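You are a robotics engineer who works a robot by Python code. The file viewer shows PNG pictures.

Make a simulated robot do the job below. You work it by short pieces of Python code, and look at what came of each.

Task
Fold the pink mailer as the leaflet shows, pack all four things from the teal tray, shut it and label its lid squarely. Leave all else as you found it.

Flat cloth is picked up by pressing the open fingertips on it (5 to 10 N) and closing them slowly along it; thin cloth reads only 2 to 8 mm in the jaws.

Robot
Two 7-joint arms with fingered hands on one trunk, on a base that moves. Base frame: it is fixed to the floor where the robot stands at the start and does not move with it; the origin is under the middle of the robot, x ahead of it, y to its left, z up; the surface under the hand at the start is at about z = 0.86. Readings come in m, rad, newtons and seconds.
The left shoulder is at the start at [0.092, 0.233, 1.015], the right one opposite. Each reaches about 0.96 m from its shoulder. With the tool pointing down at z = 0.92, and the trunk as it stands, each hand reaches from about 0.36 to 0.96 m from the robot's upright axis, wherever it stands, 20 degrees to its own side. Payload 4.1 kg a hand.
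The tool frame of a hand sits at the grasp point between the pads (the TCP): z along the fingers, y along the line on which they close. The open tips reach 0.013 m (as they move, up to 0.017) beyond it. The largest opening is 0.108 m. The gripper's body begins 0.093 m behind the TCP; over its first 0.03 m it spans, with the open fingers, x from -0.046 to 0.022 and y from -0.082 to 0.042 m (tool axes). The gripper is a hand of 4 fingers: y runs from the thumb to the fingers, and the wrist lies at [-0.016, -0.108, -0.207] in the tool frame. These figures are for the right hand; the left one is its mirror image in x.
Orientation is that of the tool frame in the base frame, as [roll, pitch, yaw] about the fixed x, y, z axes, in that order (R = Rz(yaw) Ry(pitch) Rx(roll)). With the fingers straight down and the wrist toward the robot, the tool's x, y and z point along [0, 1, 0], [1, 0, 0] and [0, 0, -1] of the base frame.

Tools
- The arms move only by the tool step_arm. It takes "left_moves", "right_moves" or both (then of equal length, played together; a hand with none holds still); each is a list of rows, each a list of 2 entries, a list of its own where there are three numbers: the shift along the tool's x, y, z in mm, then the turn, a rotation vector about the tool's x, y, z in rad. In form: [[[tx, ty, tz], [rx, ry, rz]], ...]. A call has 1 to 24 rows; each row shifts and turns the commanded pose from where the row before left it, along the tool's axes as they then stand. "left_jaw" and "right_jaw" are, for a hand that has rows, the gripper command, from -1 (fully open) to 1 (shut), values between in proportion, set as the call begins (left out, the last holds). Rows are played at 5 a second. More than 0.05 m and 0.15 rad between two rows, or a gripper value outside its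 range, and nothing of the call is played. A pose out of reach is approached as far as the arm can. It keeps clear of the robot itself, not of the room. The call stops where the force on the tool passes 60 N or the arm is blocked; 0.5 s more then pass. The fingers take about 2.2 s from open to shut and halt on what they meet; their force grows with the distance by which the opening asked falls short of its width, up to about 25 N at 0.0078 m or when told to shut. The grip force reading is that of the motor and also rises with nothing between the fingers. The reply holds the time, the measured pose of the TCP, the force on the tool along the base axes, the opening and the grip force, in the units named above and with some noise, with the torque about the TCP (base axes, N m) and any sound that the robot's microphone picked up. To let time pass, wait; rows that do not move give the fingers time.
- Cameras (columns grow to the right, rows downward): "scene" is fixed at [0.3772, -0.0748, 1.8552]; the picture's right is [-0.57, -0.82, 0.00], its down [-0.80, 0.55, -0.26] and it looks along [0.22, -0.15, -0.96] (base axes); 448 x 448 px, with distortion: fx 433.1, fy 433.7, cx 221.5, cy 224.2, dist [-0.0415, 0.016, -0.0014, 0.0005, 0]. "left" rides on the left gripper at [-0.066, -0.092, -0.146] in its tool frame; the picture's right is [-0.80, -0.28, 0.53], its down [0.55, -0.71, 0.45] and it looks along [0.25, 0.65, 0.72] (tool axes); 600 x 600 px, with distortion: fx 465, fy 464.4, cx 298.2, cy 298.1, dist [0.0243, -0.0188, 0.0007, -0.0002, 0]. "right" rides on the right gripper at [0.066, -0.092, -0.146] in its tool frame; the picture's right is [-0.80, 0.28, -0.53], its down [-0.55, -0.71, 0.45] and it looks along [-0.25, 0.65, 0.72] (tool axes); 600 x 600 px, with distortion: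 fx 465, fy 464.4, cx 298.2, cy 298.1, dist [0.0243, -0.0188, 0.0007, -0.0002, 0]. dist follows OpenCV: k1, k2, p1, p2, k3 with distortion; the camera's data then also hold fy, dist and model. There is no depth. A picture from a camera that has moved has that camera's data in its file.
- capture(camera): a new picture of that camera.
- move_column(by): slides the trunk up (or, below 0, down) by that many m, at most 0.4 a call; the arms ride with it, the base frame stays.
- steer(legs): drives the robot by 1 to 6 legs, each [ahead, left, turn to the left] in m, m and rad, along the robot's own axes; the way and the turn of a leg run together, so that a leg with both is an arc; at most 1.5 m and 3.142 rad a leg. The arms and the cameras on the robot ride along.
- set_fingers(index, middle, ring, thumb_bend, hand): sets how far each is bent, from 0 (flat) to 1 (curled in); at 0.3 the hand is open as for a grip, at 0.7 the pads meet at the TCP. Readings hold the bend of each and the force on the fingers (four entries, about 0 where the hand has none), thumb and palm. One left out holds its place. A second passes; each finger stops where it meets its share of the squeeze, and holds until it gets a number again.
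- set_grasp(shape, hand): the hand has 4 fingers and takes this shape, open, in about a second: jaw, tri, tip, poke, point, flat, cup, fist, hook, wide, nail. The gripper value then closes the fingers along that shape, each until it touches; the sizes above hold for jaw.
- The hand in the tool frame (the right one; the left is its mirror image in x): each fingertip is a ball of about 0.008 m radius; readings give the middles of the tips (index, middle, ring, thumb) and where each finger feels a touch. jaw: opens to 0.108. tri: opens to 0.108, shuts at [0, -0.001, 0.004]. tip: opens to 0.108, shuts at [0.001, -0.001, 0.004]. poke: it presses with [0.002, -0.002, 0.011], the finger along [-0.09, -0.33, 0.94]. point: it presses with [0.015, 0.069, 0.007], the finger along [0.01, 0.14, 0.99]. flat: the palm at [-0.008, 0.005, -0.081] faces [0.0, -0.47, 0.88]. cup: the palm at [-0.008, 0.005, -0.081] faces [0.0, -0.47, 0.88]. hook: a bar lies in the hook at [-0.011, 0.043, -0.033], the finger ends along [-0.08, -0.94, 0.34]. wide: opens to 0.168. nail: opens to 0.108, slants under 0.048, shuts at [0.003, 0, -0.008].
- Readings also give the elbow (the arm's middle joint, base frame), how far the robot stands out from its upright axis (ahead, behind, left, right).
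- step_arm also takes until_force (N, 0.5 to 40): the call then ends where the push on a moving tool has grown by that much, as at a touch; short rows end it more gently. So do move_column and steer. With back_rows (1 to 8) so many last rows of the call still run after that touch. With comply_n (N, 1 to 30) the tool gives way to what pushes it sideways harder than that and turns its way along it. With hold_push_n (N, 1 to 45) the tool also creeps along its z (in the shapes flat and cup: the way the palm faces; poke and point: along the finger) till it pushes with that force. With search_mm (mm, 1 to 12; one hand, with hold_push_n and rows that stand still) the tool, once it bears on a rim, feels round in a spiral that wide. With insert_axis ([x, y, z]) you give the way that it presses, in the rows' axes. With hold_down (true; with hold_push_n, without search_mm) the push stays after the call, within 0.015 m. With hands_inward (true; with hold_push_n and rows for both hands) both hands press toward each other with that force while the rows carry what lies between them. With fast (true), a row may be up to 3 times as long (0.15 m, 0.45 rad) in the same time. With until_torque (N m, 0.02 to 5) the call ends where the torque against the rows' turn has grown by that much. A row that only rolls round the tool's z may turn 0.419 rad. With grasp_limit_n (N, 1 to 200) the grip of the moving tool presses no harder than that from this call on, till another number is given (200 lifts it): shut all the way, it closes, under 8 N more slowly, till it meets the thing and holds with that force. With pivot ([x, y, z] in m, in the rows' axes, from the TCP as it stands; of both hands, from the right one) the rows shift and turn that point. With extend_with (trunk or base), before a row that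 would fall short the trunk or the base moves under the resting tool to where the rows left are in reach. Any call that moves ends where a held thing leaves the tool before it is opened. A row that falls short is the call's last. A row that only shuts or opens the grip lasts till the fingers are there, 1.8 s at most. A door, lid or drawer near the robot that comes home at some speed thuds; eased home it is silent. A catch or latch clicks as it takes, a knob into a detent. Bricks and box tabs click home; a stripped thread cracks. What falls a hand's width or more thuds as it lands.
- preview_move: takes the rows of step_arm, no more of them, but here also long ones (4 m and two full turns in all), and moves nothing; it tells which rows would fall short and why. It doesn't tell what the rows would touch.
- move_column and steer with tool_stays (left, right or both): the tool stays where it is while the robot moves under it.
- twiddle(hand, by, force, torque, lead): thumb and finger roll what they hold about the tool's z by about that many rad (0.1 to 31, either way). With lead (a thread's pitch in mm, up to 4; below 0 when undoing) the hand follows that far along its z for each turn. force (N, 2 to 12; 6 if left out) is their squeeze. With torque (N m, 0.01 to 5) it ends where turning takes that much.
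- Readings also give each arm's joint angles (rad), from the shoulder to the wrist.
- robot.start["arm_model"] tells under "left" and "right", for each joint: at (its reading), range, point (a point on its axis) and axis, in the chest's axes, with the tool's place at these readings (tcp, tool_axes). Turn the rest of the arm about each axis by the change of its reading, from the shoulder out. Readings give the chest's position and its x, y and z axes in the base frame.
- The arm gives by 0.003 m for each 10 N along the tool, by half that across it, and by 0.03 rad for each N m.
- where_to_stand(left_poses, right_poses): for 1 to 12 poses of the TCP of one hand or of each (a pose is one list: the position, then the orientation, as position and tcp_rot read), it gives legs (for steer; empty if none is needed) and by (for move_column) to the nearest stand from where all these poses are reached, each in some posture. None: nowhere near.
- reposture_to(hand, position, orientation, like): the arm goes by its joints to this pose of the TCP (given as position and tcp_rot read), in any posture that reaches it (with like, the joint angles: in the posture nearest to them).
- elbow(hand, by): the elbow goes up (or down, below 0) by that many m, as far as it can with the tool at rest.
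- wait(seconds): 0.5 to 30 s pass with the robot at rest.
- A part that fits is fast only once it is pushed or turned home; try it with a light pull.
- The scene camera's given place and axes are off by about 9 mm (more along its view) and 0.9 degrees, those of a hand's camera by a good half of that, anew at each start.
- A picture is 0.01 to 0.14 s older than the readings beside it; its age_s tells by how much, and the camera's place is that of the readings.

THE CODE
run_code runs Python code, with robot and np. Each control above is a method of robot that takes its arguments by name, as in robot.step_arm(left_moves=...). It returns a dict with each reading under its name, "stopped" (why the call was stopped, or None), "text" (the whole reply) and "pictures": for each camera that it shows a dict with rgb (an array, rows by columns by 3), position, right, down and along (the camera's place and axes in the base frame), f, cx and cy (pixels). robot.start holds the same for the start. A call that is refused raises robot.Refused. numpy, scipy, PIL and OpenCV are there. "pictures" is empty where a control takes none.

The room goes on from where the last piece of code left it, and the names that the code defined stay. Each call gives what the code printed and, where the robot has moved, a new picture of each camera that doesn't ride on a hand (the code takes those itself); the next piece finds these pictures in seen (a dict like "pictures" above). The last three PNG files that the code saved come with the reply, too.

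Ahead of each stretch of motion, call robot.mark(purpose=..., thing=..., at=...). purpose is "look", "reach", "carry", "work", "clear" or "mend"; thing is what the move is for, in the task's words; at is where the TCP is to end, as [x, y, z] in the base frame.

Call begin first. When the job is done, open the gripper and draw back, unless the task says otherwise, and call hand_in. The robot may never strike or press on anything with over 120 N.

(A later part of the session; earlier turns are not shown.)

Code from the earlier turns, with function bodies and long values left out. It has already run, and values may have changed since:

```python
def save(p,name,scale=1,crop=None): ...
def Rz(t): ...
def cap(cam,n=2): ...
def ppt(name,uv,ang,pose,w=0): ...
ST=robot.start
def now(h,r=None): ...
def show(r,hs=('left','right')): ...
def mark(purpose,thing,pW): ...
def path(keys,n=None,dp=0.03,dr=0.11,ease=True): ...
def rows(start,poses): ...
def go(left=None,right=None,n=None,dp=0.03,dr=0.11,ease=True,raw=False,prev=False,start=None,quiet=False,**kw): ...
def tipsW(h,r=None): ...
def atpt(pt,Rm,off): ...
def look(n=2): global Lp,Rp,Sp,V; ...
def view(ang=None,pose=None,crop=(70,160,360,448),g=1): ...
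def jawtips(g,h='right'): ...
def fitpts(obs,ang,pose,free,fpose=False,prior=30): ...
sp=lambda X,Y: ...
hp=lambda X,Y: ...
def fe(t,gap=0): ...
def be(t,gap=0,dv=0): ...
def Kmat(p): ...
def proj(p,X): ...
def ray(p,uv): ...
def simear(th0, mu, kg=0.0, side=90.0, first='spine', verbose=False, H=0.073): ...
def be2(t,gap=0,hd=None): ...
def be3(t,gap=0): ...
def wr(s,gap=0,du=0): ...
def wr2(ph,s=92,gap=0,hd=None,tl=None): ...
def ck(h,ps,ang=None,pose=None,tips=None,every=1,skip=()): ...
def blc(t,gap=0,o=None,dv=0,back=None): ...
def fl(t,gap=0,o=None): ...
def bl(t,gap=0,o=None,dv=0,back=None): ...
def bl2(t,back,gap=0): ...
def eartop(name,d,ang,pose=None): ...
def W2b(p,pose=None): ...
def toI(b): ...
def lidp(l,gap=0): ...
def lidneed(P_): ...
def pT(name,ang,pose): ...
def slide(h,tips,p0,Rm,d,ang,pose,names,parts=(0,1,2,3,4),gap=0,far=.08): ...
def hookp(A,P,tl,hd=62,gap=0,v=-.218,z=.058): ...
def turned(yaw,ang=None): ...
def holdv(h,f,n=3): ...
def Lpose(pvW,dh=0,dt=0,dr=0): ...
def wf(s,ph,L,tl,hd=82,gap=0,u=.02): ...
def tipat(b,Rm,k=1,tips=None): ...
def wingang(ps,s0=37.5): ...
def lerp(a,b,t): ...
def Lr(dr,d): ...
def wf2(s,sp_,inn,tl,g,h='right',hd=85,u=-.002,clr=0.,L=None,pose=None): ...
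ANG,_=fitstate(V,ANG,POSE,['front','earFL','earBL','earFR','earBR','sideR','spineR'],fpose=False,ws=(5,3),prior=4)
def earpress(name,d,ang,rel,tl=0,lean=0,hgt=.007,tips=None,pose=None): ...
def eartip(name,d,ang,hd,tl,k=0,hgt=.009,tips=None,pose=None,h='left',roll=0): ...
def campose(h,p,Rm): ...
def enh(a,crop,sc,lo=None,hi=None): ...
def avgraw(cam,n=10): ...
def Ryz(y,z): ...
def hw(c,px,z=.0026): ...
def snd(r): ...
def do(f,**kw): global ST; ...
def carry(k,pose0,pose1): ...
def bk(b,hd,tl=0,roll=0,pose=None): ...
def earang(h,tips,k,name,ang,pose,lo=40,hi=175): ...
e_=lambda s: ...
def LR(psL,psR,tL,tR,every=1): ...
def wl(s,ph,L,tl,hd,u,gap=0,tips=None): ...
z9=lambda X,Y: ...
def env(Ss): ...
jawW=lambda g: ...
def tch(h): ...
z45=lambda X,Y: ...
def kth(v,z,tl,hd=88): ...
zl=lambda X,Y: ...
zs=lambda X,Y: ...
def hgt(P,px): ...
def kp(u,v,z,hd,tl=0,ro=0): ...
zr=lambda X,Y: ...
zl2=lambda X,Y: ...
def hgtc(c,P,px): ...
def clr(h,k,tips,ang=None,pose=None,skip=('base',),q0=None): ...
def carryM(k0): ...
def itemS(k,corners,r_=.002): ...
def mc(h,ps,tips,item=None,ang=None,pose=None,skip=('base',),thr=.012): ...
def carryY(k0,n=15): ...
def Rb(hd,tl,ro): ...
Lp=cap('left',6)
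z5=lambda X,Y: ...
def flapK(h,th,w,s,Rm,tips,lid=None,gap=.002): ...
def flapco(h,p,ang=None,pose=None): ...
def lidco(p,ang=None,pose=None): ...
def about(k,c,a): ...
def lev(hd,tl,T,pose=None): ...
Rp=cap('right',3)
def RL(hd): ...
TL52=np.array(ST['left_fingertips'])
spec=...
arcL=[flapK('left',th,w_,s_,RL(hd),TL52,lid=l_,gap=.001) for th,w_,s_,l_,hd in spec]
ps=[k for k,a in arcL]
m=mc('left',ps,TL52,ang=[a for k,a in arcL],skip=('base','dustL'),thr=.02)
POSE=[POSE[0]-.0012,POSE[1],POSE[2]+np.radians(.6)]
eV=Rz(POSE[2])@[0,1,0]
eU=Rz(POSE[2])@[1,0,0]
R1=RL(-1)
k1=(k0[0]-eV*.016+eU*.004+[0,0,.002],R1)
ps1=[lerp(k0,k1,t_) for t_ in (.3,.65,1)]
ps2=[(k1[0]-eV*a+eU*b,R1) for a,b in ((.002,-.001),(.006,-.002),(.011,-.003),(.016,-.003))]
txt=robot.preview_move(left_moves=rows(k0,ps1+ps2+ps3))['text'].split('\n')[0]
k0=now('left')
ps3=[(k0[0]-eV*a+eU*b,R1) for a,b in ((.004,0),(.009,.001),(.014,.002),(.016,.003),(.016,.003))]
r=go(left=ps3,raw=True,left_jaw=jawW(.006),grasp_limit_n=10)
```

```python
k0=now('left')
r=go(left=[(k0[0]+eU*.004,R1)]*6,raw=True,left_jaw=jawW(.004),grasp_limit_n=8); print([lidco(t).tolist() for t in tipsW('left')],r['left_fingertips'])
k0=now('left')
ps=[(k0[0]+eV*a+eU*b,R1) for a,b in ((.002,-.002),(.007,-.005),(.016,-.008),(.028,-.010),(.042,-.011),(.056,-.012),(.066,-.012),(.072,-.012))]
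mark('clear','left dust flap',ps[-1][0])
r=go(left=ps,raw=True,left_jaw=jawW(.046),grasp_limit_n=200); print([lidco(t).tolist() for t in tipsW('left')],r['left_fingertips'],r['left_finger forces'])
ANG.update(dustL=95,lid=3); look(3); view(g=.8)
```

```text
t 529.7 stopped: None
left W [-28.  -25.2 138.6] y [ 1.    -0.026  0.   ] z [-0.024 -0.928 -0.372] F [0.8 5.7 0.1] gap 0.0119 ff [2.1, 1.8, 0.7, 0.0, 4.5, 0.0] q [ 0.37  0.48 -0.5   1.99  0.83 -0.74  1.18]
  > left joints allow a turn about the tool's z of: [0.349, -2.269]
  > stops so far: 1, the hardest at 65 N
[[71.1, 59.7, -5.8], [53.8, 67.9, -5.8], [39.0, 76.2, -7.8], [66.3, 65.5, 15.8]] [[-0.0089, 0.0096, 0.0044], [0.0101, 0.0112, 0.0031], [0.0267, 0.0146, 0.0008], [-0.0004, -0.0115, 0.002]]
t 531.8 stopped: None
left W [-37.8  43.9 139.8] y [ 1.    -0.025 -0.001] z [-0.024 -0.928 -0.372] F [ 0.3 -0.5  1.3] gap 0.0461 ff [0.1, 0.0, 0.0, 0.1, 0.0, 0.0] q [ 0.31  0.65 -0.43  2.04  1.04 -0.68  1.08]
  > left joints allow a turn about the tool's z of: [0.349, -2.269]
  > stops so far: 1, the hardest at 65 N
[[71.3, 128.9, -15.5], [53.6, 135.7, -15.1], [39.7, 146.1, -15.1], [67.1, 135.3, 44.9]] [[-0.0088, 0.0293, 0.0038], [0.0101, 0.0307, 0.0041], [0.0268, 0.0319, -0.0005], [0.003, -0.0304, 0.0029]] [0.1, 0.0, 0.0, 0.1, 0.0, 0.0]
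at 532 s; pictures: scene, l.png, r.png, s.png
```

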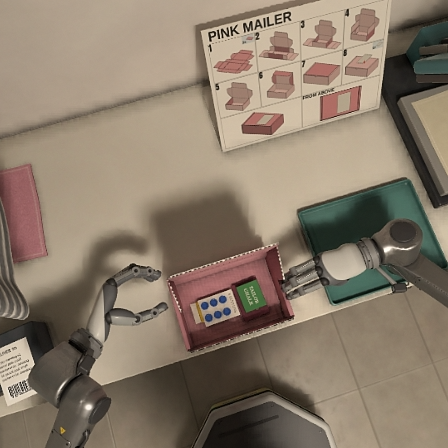

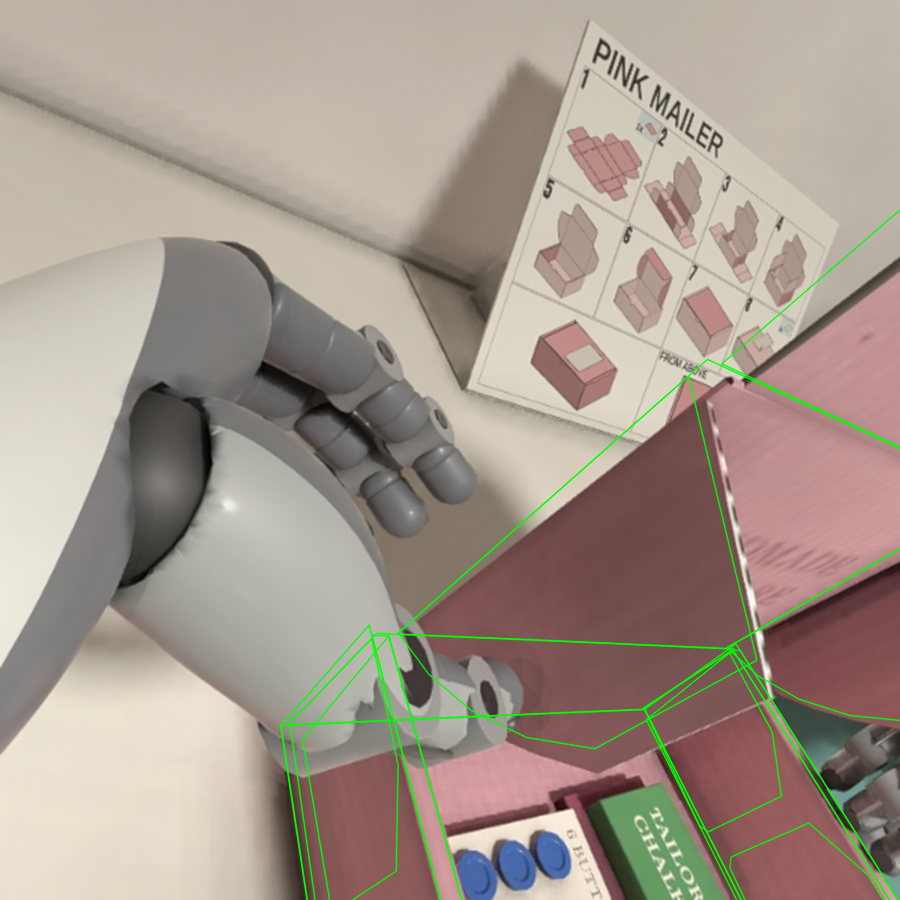

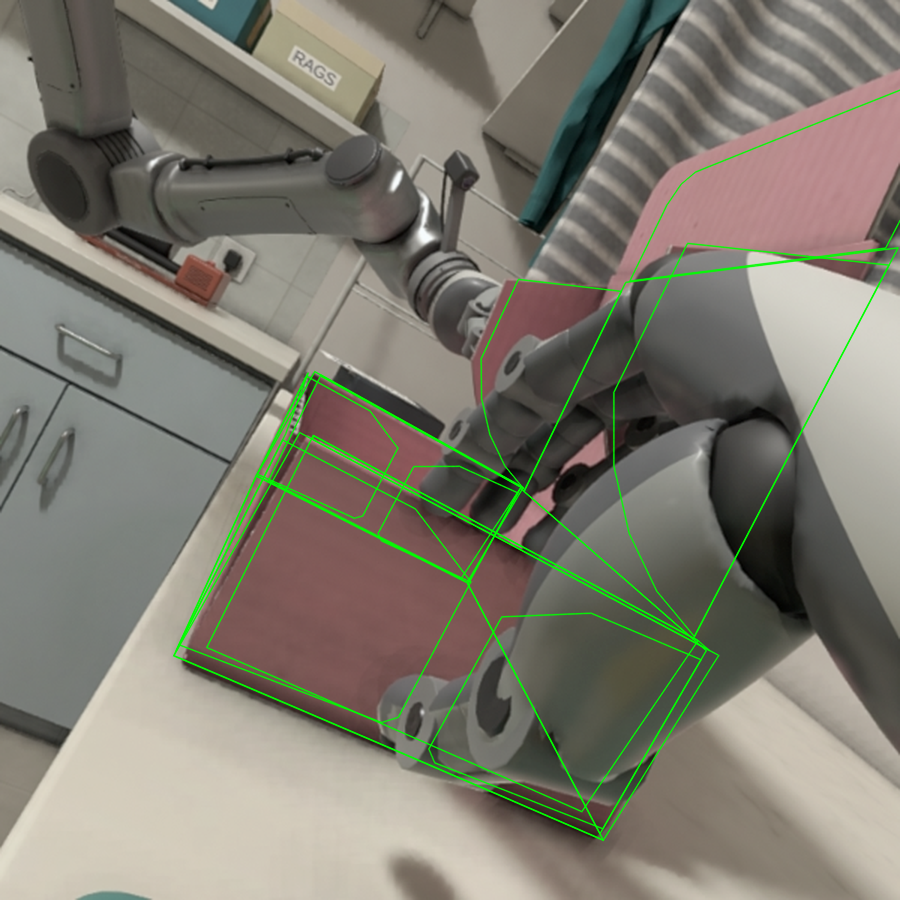

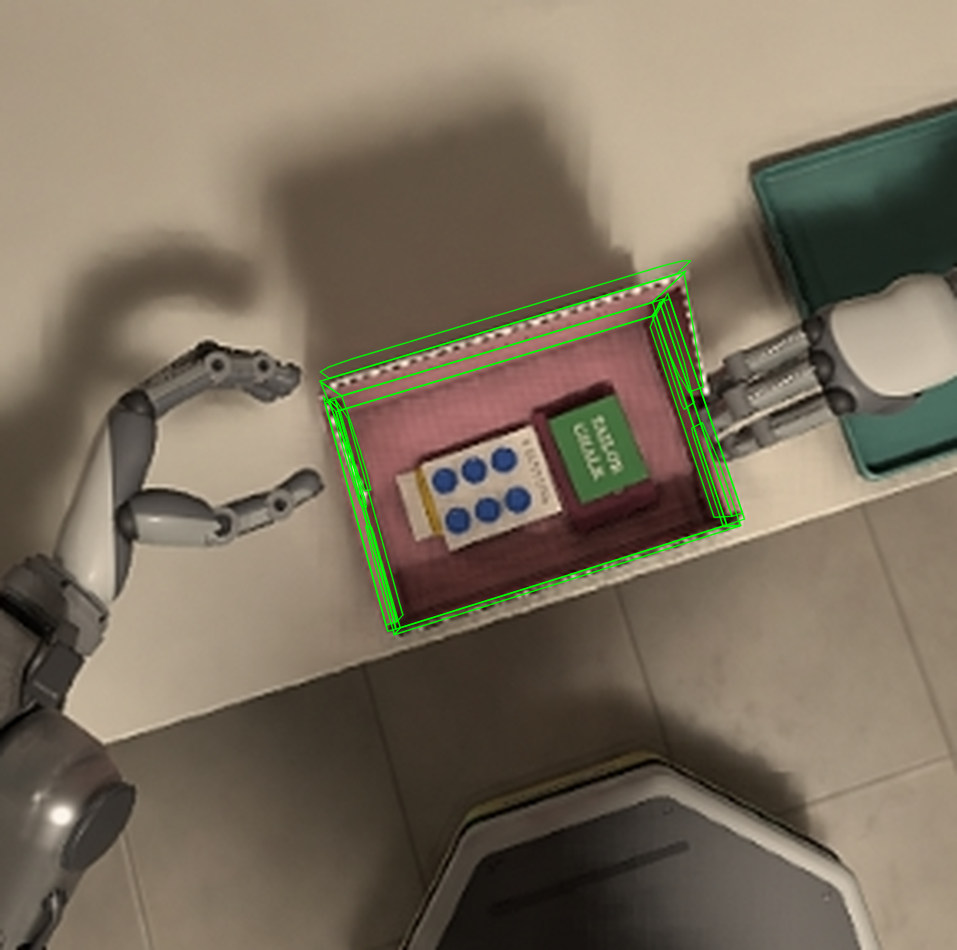

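```python
Sp=cap('scene',12); save(enh(Sp['rgb'].astype(float),(155,232,305,362),6.5,lo=0,hi=255),'s.png')
obs=[(Lp,'dustL',(.2629,.169),hp(769,699)),(Lp,'dustL',(.2114,.169),hp(598,770)),(Lp,'dustL',(.286,.1055),hp(710,402)),(Lp,'lid',(.292,.1055),hp(730,381)),(Rp,'dustL',(.2629,.169),hp(506,280)),(Sp,'dustL',(.2629,.169),sp(364,502)),(Sp,'dustR',(.2629,-.169),sp(707,396)),(Sp,'tuck',(.359,0),sp(505,331)),(Rp,'lid',(.292,-.1055),hp(876,242)),(Rp,'dustR',(.2629,-.169),hp(668,246)),
(Sp,'front',(-.1465,.114),sp(395,634)),(Sp,'front',(-.1465,-.114),sp(741,527))]
A_,P_=fitpts(obs,ANG,POSE,['lid','dustR','dustL','tuck'],True)
```

```text
res [-0.8 -0.  -0.4  0.4 -1.7 -0.4 -1.6  0.8 -0.2 -0.5  2.6  0.2 -0.1  0.1  2.8 -0.3  0.4 -1.   0.1 -0.7 -0.2  1.6 -0.1 -0.7] pose [-92.  -91.6] 0.17 {'lid': np.float64(5.8), 'dustR': np.float64(93.5), 'dustL': np.float64(96.3), 'tuck': np.float64(-1.6)}
at 532 s; pictures: s.png
```

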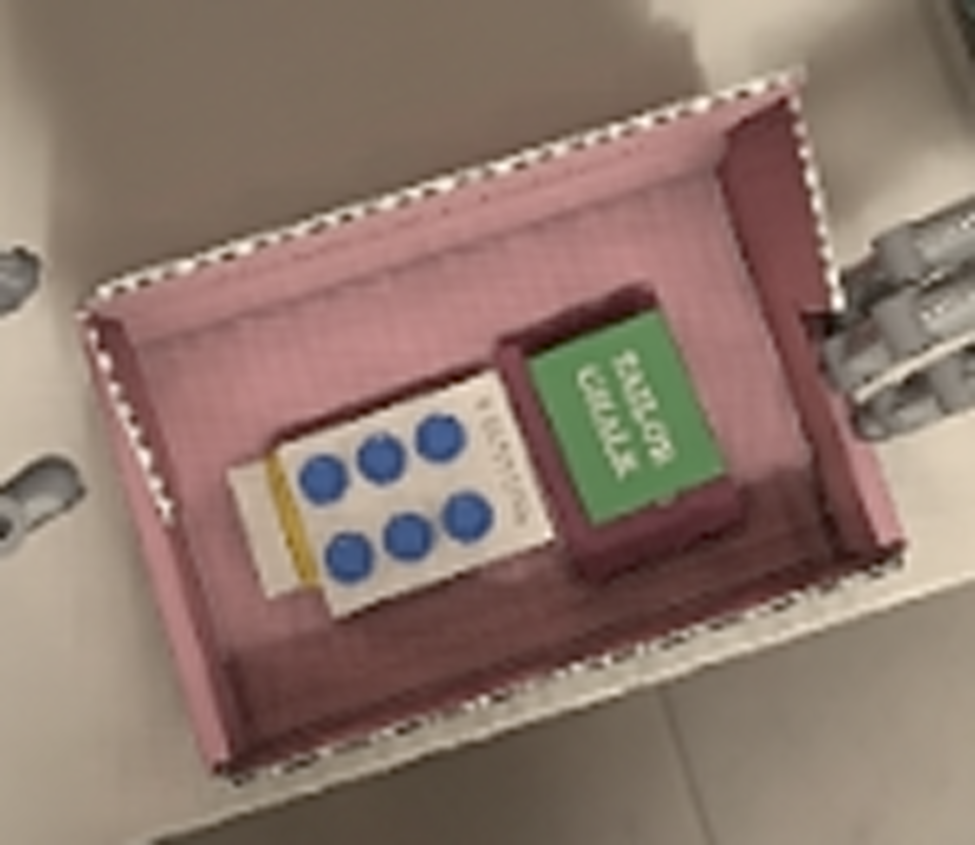

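```python
POSE=P_; ANG.update(A_); yb=np.degrees(POSE[2]); eV=Rz(POSE[2])@[0,1,0]; eU=Rz(POSE[2])@[1,0,0]
def angAP(al,ph): return dict(ANG,lid=180-al-ANG['back'],tuck=ph)
def tuckP(al,ph,d,v,w=0): return ppt('tuck',(.2925+d,v),angAP(al,ph),POSE,w)
def lidP(al,e,v,w=0): return ppt('lid',(.2925-e,v),angAP(al,0),POSE,w)
al0=180-ANG['back']-ANG['lid']; print(al0)
TP=np.array([0,0,.0035]); VP=.025
specA=[(al0,-1,17),(al0-1,8,24),(al0-1,18,31),(al0,30,38),(al0+1,42,43),(al0+2,54,49),(al0+3,66,54),(al0+4,78,59),(al0+5,89,63),(al0+6,100,67)]
KA=[atpt(tuckP(al,ph,.054,VP),Rb(0,tl,0),TP) for al,ph,tl in specA]
for k in KA: print((W2b(k[0])*1e3).round(),end=' ')
k0=now('left'); kS=(KA[0][0]+eV*.11,Rb(0,14,-12)); kM=lerp(k0,kS,.5); kM=(kM[0]+eV*.012,kM[1])
psP=path([k0,kM,kS,(KA[0][0]+eV*.05,Rb(0,17,-2)),KA[0]],20); TL46=np.array(ST['left_fingertips'])
print(); print(mc('left',psP,TL46,thr=.015))
print(robot.preview_move(left_moves=rows(k0,psP[1::2]+KA[1:]))['text'])
TS=jawtips(.003,'left'); print(mc('left',KA,TS,ang=[angAP(al,ph) for al,ph,tl in specA],skip=('base','tuck'),thr=.02))
```

```text
82.24601974982055
[ 47.  25. 274.] [ 35.  25. 272.] [ 25.  25. 268.] [ 19.  25. 263.] [ 14.  25. 256.] [ 10.  25. 247.] [  8.  25. 238.] [  8.  25. 228.] [  9.  25. 218.] [ 13.  25. 209.] 
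all clear
0.02022824654183653
every row is in reach
left fingertips at the last pose, as now bent (base frame): [[0.472, -0.135, 1.093], [0.478, -0.117, 1.094], [0.479, -0.099, 1.097], [0.452, -0.116, 1.037]]
all clear
0.04074769479214418
at 532 s; pictures: scene
```

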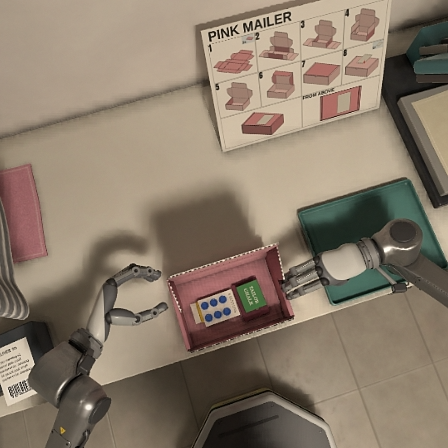

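```python
mark('reach','tuck flap',KA[0][0])
r=go(left=psP,raw=True,left_jaw=jawW(.036)); show(r,('right',))
def tuckco(p,ang=None):
    q=np.linalg.inv(pT('tuck',ANG if ang is None else ang,POSE))@np.r_[p,1]; return (np.array([q[0]-.2925,q[1],q[2]])*1e3).round(1)
print([tuckco(t).tolist() for t in tipsW('left')])
look(3); view(g=.8)
```

```text
t 536.1 stopped: None
left W [-48.2 -67.  271.8] y [0.955 0.006 0.297] z [ 0.297  0.004 -0.955] F [-0.2  0.4  0.5] gap 0.0356 ff [0.0, 0.0, 0.1, 0.0, 0.0, 0.0] q [ 1.13  0.43 -1.02  2.15  0.31 -1.96  1.42]
  > left joints allow a turn about the tool's z of: [4.712, -1.047]
  > stops so far: 1, the hardest at 65 N
t 536.1 stopped: None
right W [-115.8 -232.3   63.2] y [0.038 0.708 0.705] z [-0.08   0.705 -0.705] F [-0.9 -0.6 27.5] gap 0.0468 ff [0.0, 27.7, 0.1, 0.0, 0.0, 0.0] q [ 0.52  0.95 -0.92  1.37 -0.43  1.13  1.28]
  > left joints allow a turn about the tool's z of: [4.712, -1.047]
  > stops so far: 1, the hardest at 65 N
[[55.4, 15.2, -21.5], [56.5, 35.0, -22.1], [59.6, 51.3, -21.3], [47.1, 26.2, 29.0]]
at 536 s; pictures: scene, l.png, r.png, s.png
```

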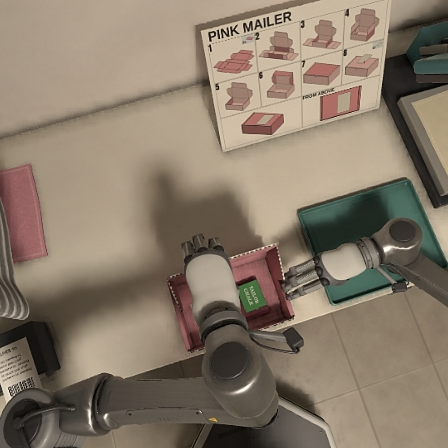

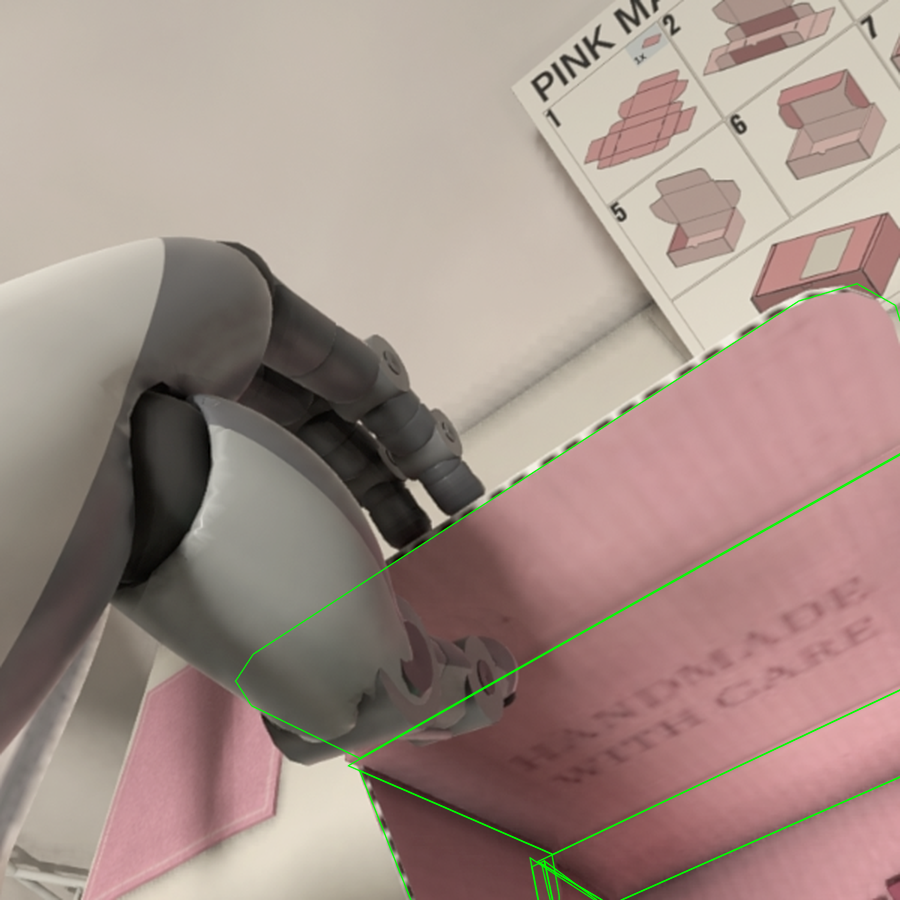

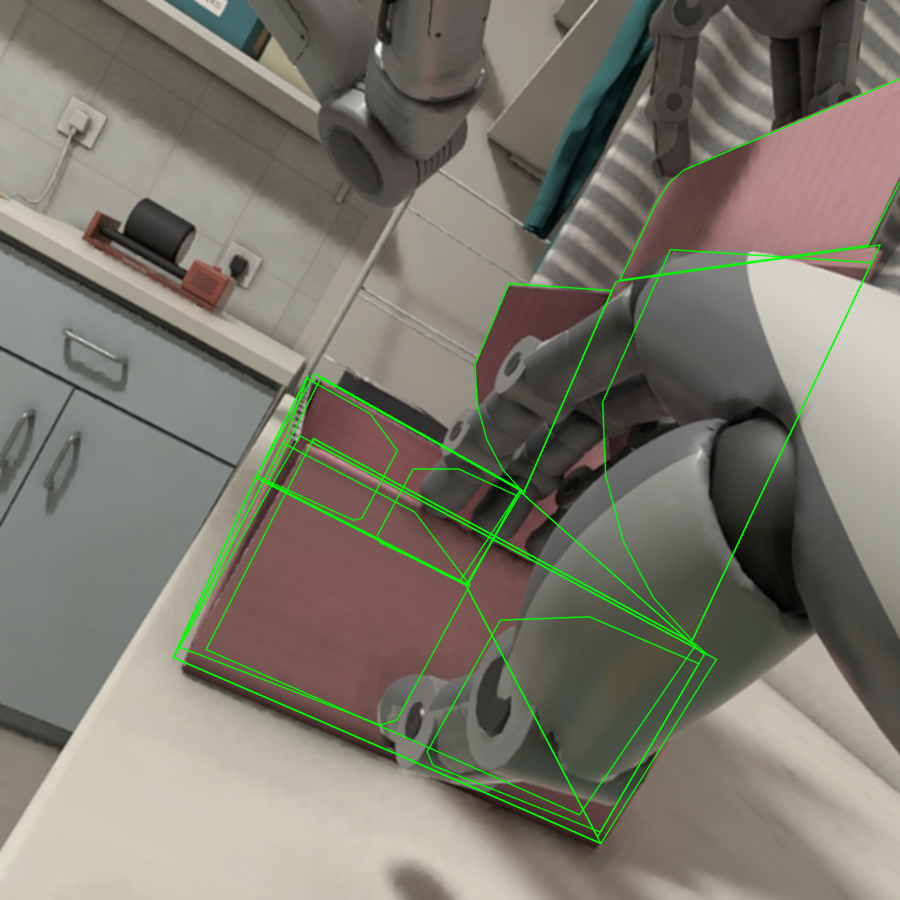

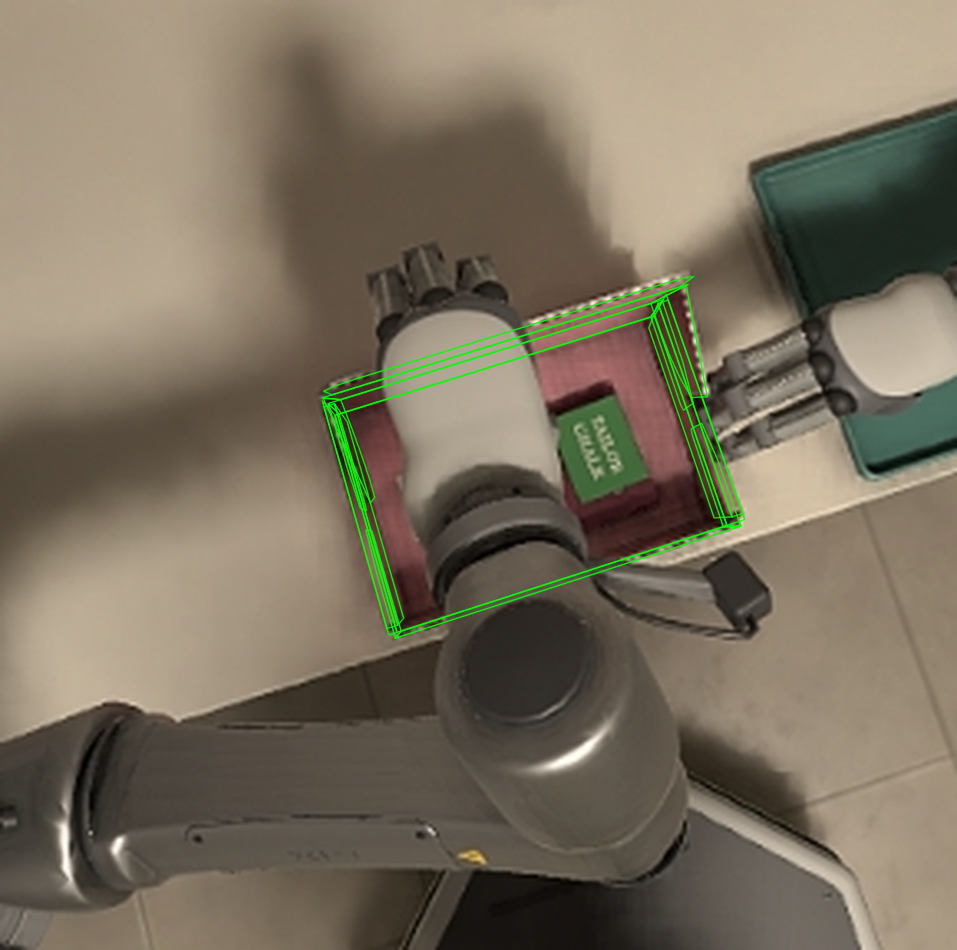

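```python
print(tch('right'),(np.array([W2b(t) for t in tipsW('right')])*1e3).round(1))
mark('work','tuck flap',KA[-1][0])
r=go(left=[KA[0]]*3,raw=True,left_jaw=1,grasp_limit_n=14); print([tuckco(t).tolist() for t in tipsW('left')],r['left_fingertips'],r.get('left_touch'))
if r['left_finger forces'][4]>6:
    r=go(left=[lerp(KA[0],KA[1],.5),KA[1],KA[2],KA[3],KA[4]],raw=True,start={'left':KA[0]}); print(r['left_fingertips'],r.get('left_touch'))
    ANG.update(angAP(*specA[4][:2])); print([tuckco(t).tolist() for t in tipsW('left')])
look(3); view(g=.8)
```

```text
[None, array([ -10., -107.,   76.]), None, None] [[ -33.1 -117.2   82.4]
 [ -13.  -114.2   82.9]
 [   4.8 -117.6   83.4]
 [ -23.1 -160.4   39. ]]
t 537.2 stopped: None
left W [-45.6 -66.  273.8] y [0.957 0.007 0.29 ] z [ 0.29   0.008 -0.957] F [ 0.6  0.6 -0.7] gap 0.0151 ff [0.0, 0.0, 0.0, 0.0, 0.0, 0.1] q [ 1.14  0.43 -1.01  2.14  0.33 -1.96  1.41]
  > left joints allow a turn about the tool's z of: [4.712, -1.047]
  > stops so far: 1, the hardest at 65 N
[[55.3, 16.1, -9.7], [55.2, 33.9, -12.6], [60.8, 52.5, -14.6], [50.9, 25.1, 18.0]] [[-0.0094, 0.0105, 0.0038], [0.0084, 0.0134, 0.0046], [0.027, 0.0165, -0.0004], [-0.0002, -0.0175, 0.003]] None
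at 538 s; pictures: scene, l.png, r.png, s.png
```

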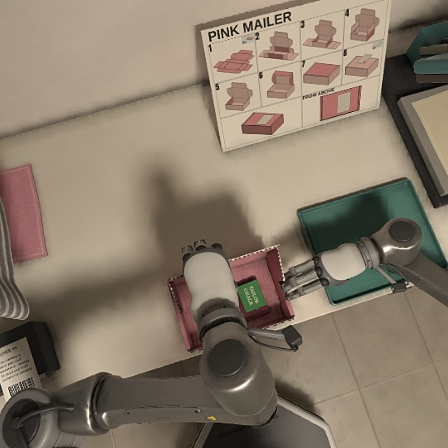

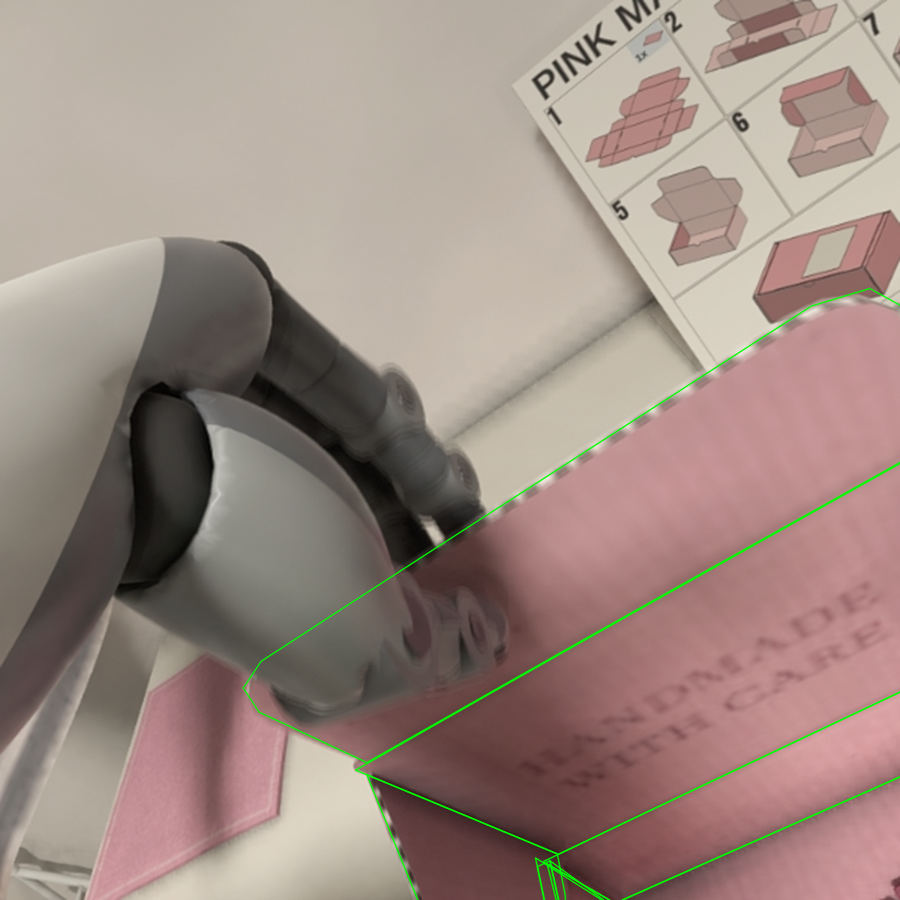

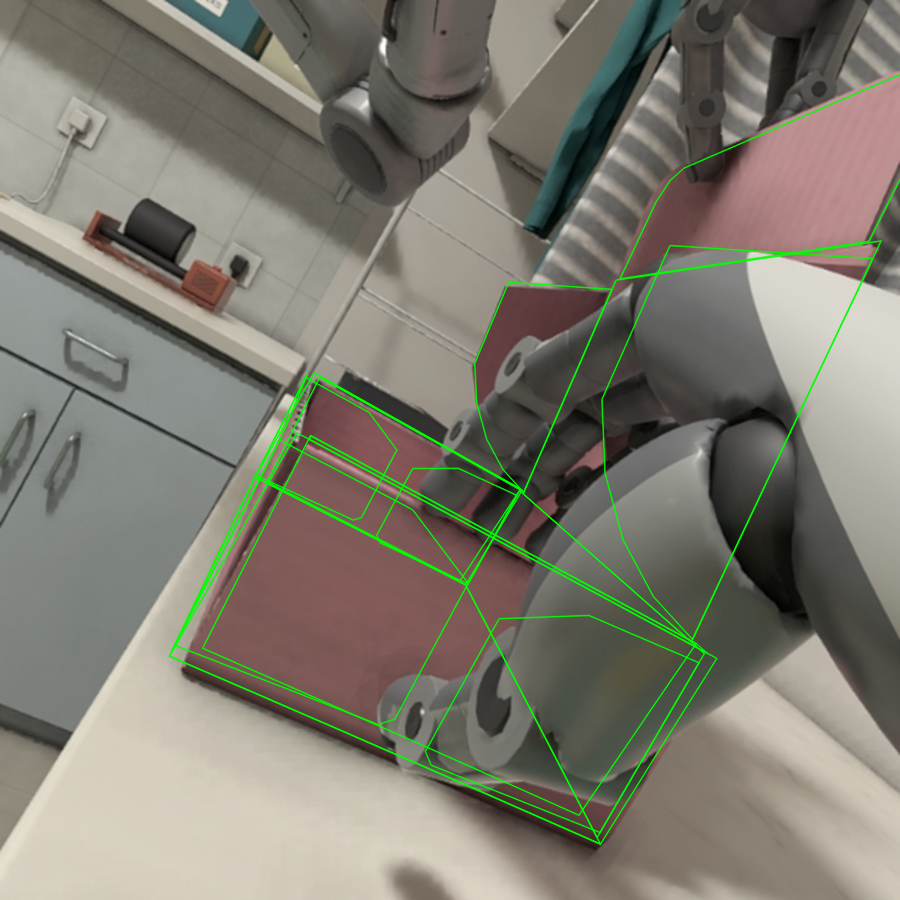

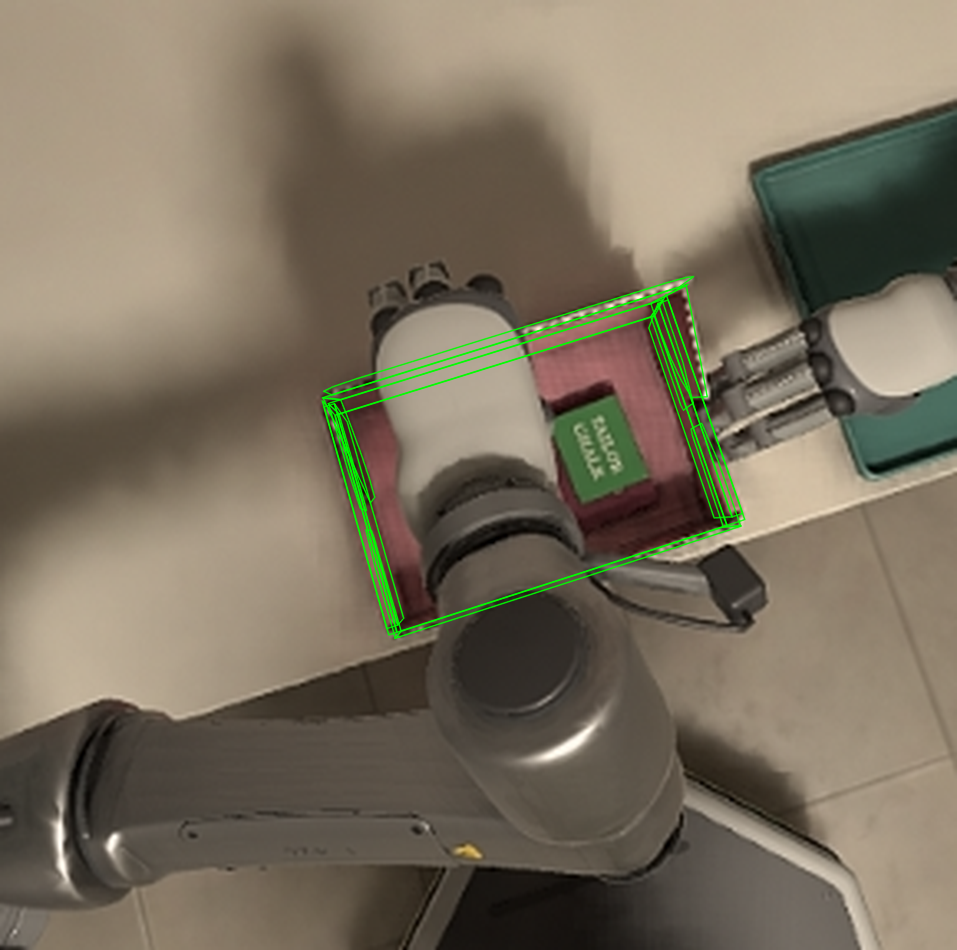

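```python
r=do(robot.step_arm,left_moves=[[[0,0,0],[0,0,0]]],left_jaw=1,grasp_limit_n=14); show(r,('left',)); print([tuckco(t).tolist() for t in tipsW('left')],r['left_fingertips'],r.get('left_touch'))
if r['left_finger forces'][4]>6:
    r=go(left=[lerp(KA[0],KA[1],.5),KA[1],KA[2],KA[3],KA[4]],raw=True,start={'left':KA[0]}); print(r['left_fingertips'],r.get('left_touch'))
    ANG.update(angAP(*specA[4][:2])); print([tuckco(t).tolist() for t in tipsW('left')])
look(3); view(g=.8)
```

```text
t 538.3 stopped: None
left W [-45.2 -65.6 273.4] y [ 0.957 -0.003  0.291] z [ 0.291  0.005 -0.957] F [ 0.9  0.1 -0.1] gap 0.0006 ff [6.7, 2.2, 3.0, 0.1, 11.9, 0.1] q [ 1.14  0.43 -1.01  2.14  0.33 -1.95  1.4 ]
  > left joints allow a turn about the tool's z of: [4.712, -1.047]
  > stops so far: 1, the hardest at 65 N
[[53.9, 17.2, -3.5], [55.1, 35.5, -4.4], [56.4, 53.1, -3.9], [51.7, 24.7, 10.5]] [[-0.0086, 0.004, 0.0036], [0.0097, 0.005, 0.0026], [0.0273, 0.0046, 0.0013], [-0.0012, -0.0102, 0.0031]] [[-0.008, -0.0011, 0.0031], [0.0101, -0.0008, 0.002], [0.0262, -0.0014, -0.0005], [-0.0004, -0.0044, 0.0037]]
t 539.8 stopped: None
left W [-80.9 -65.6 260.5] y [ 0.726 -0.007  0.688] z [ 0.688 -0.005 -0.726] F [-4.7 -1.1 15.2] gap 0.0 ff [9.1, 3.6, 4.9, 0.0, 15.6, 0.1] q [ 1.09  0.47 -1.4   2.24 -0.3  -1.93  1.56]
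  > left joints allow a turn about the tool's z of: [2.443, -0.873]
  > stops so far: 1, the hardest at 65 N
[[-0.0081, 0.0048, 0.0051], [0.0101, 0.0053, 0.0044], [0.0273, 0.0054, 0.0009], [-0.0007, -0.0087, 0.0033]] [[-0.0076, -0.0001, 0.0026], [0.0097, -0.0004, 0.0024], [0.0283, -0.0002, -0.0018], [-0.001, -0.0034, 0.0042]]
[[57.0, 17.8, -6.7], [57.5, 36.0, -7.4], [60.8, 53.2, -8.0], [60.0, 25.3, 6.5]]
at 540 s; pictures: scene, l.png, r.png, s.png
```

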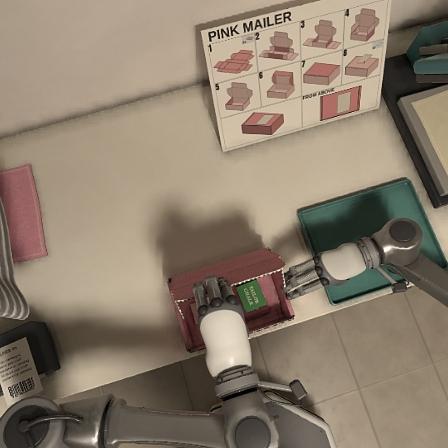

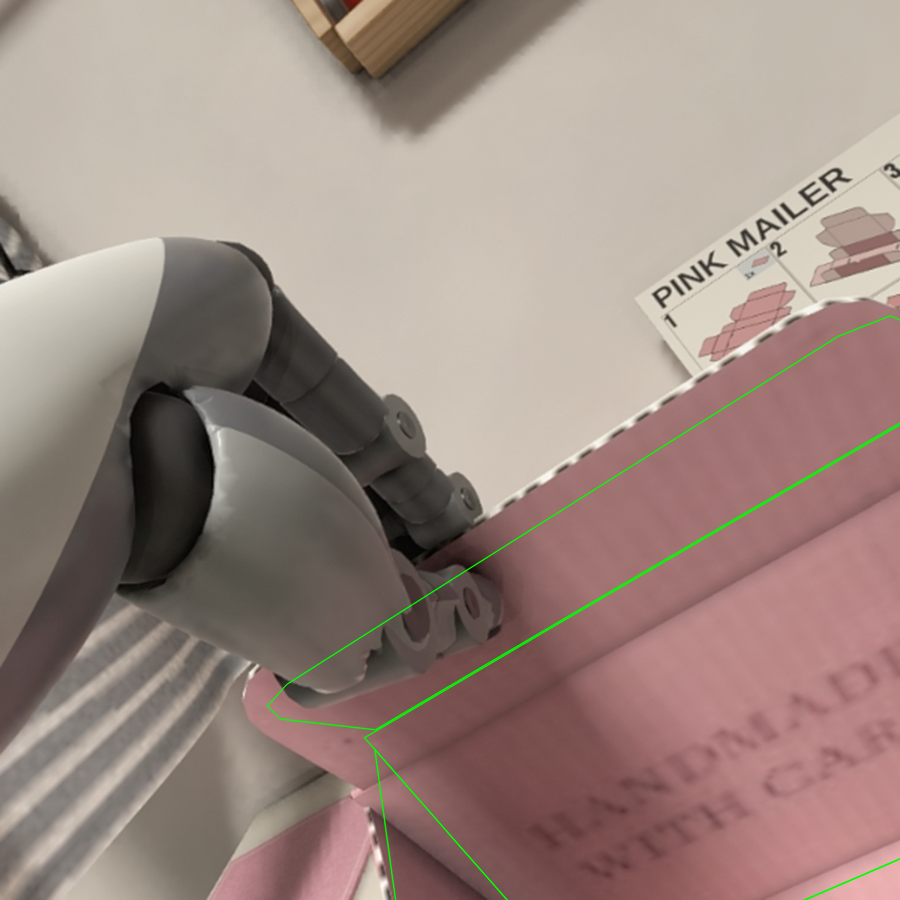

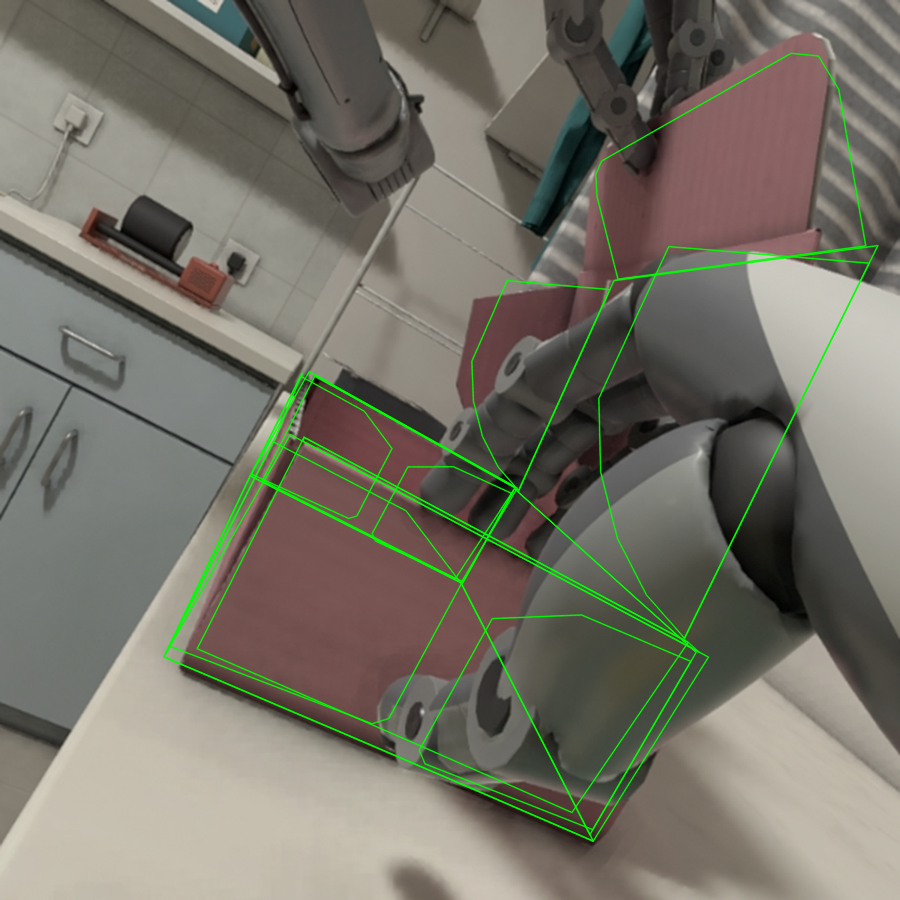

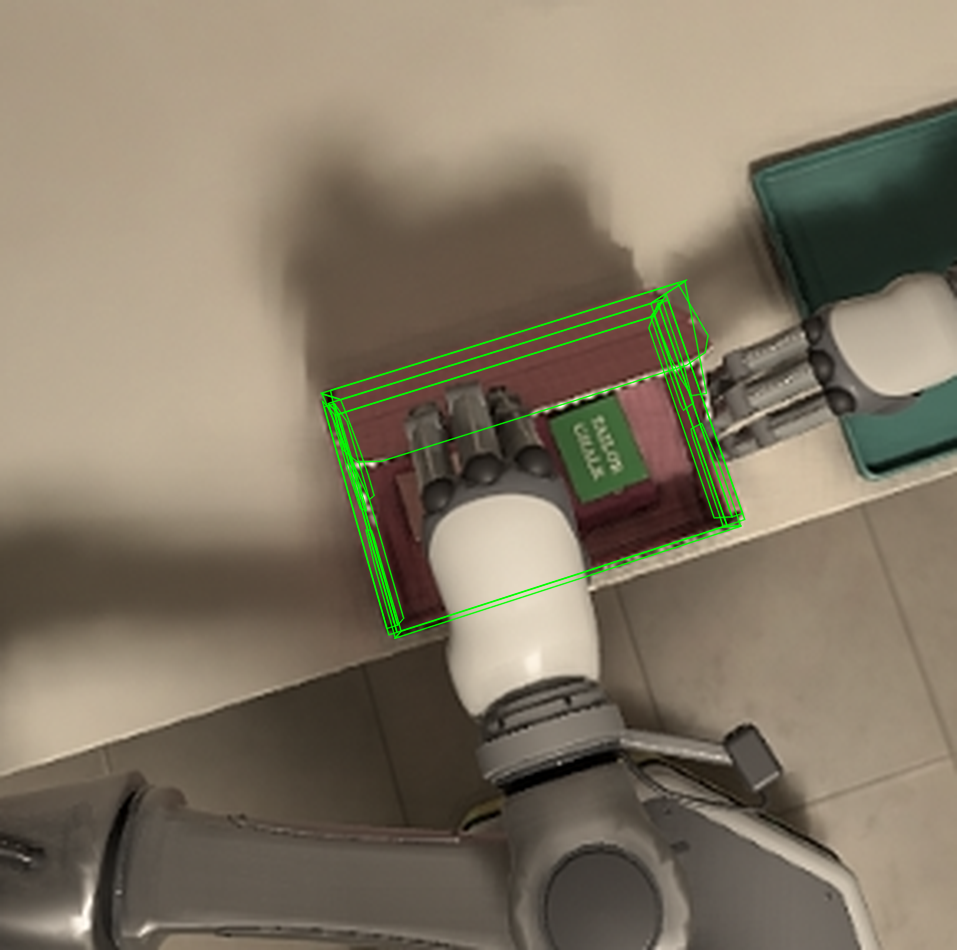

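```python
obs=[(Lp,'lid',(.292,.1055),hp(352,797)),(Lp,'dustL',(.286,.1055),hp(368,810)),(Rp,'lid',(.292,-.1055),hp(818,230)),(Rp,'lid',(.292,.1055),hp(580,273)),(Rp,'dustL',(.2629,.169),hp(473,299)),(Rp,'tuck',(.359,-.082),hp(803,34)),(Rp,'tuck',(.354,-.094),hp(825,38)),(Lp,'tuck',(.359,-.082),hp(835,298)),(Lp,'tuck',(.354,.094),hp(244,696)),(Sp,'tuck',(.359,-.05),sp(620,390))]
A_,_=fitpts(obs,dict(ANG,lid=15,tuck=8),POSE,['lid','tuck','dustL']); ANG.update(A_)
print([tuckco(t).tolist() for t in tipsW('left')],ST['left_ft_torque'],ST['left_force'],ST['right_force'],ST['right_finger forces'],tch('right'))
view(g=.8)
```

```text
res [ 0.3 -1.1 -0.6 -1.8 -0.3 -2.6 -0.2 -1.5 -0.  -2.9 -1.3 -3.8 -1.1 -4.4 -3.4 -0.1 -1.2 -0.8  5.2 -0.5] pose [-92.  -91.6] 0.17 {'lid': np.float64(14.2), 'tuck': np.float64(11.6), 'dustL': np.float64(99.3)}
[[48.9, 17.8, -8.9], [49.6, 36.0, -9.4], [53.0, 53.2, -8.7], [47.0, 25.3, 4.5]] [0.12, 0.04, -0.11] [-4.8, 0.3, 15.2] [3.3, 0.4, 26.9] [0.0, 27.2, 0.1, 0.0, 0.0, 0.0] [None, array([ -11., -109.,   76.]), None, None]
at 540 s; pictures: l.png, r.png, s.png
```

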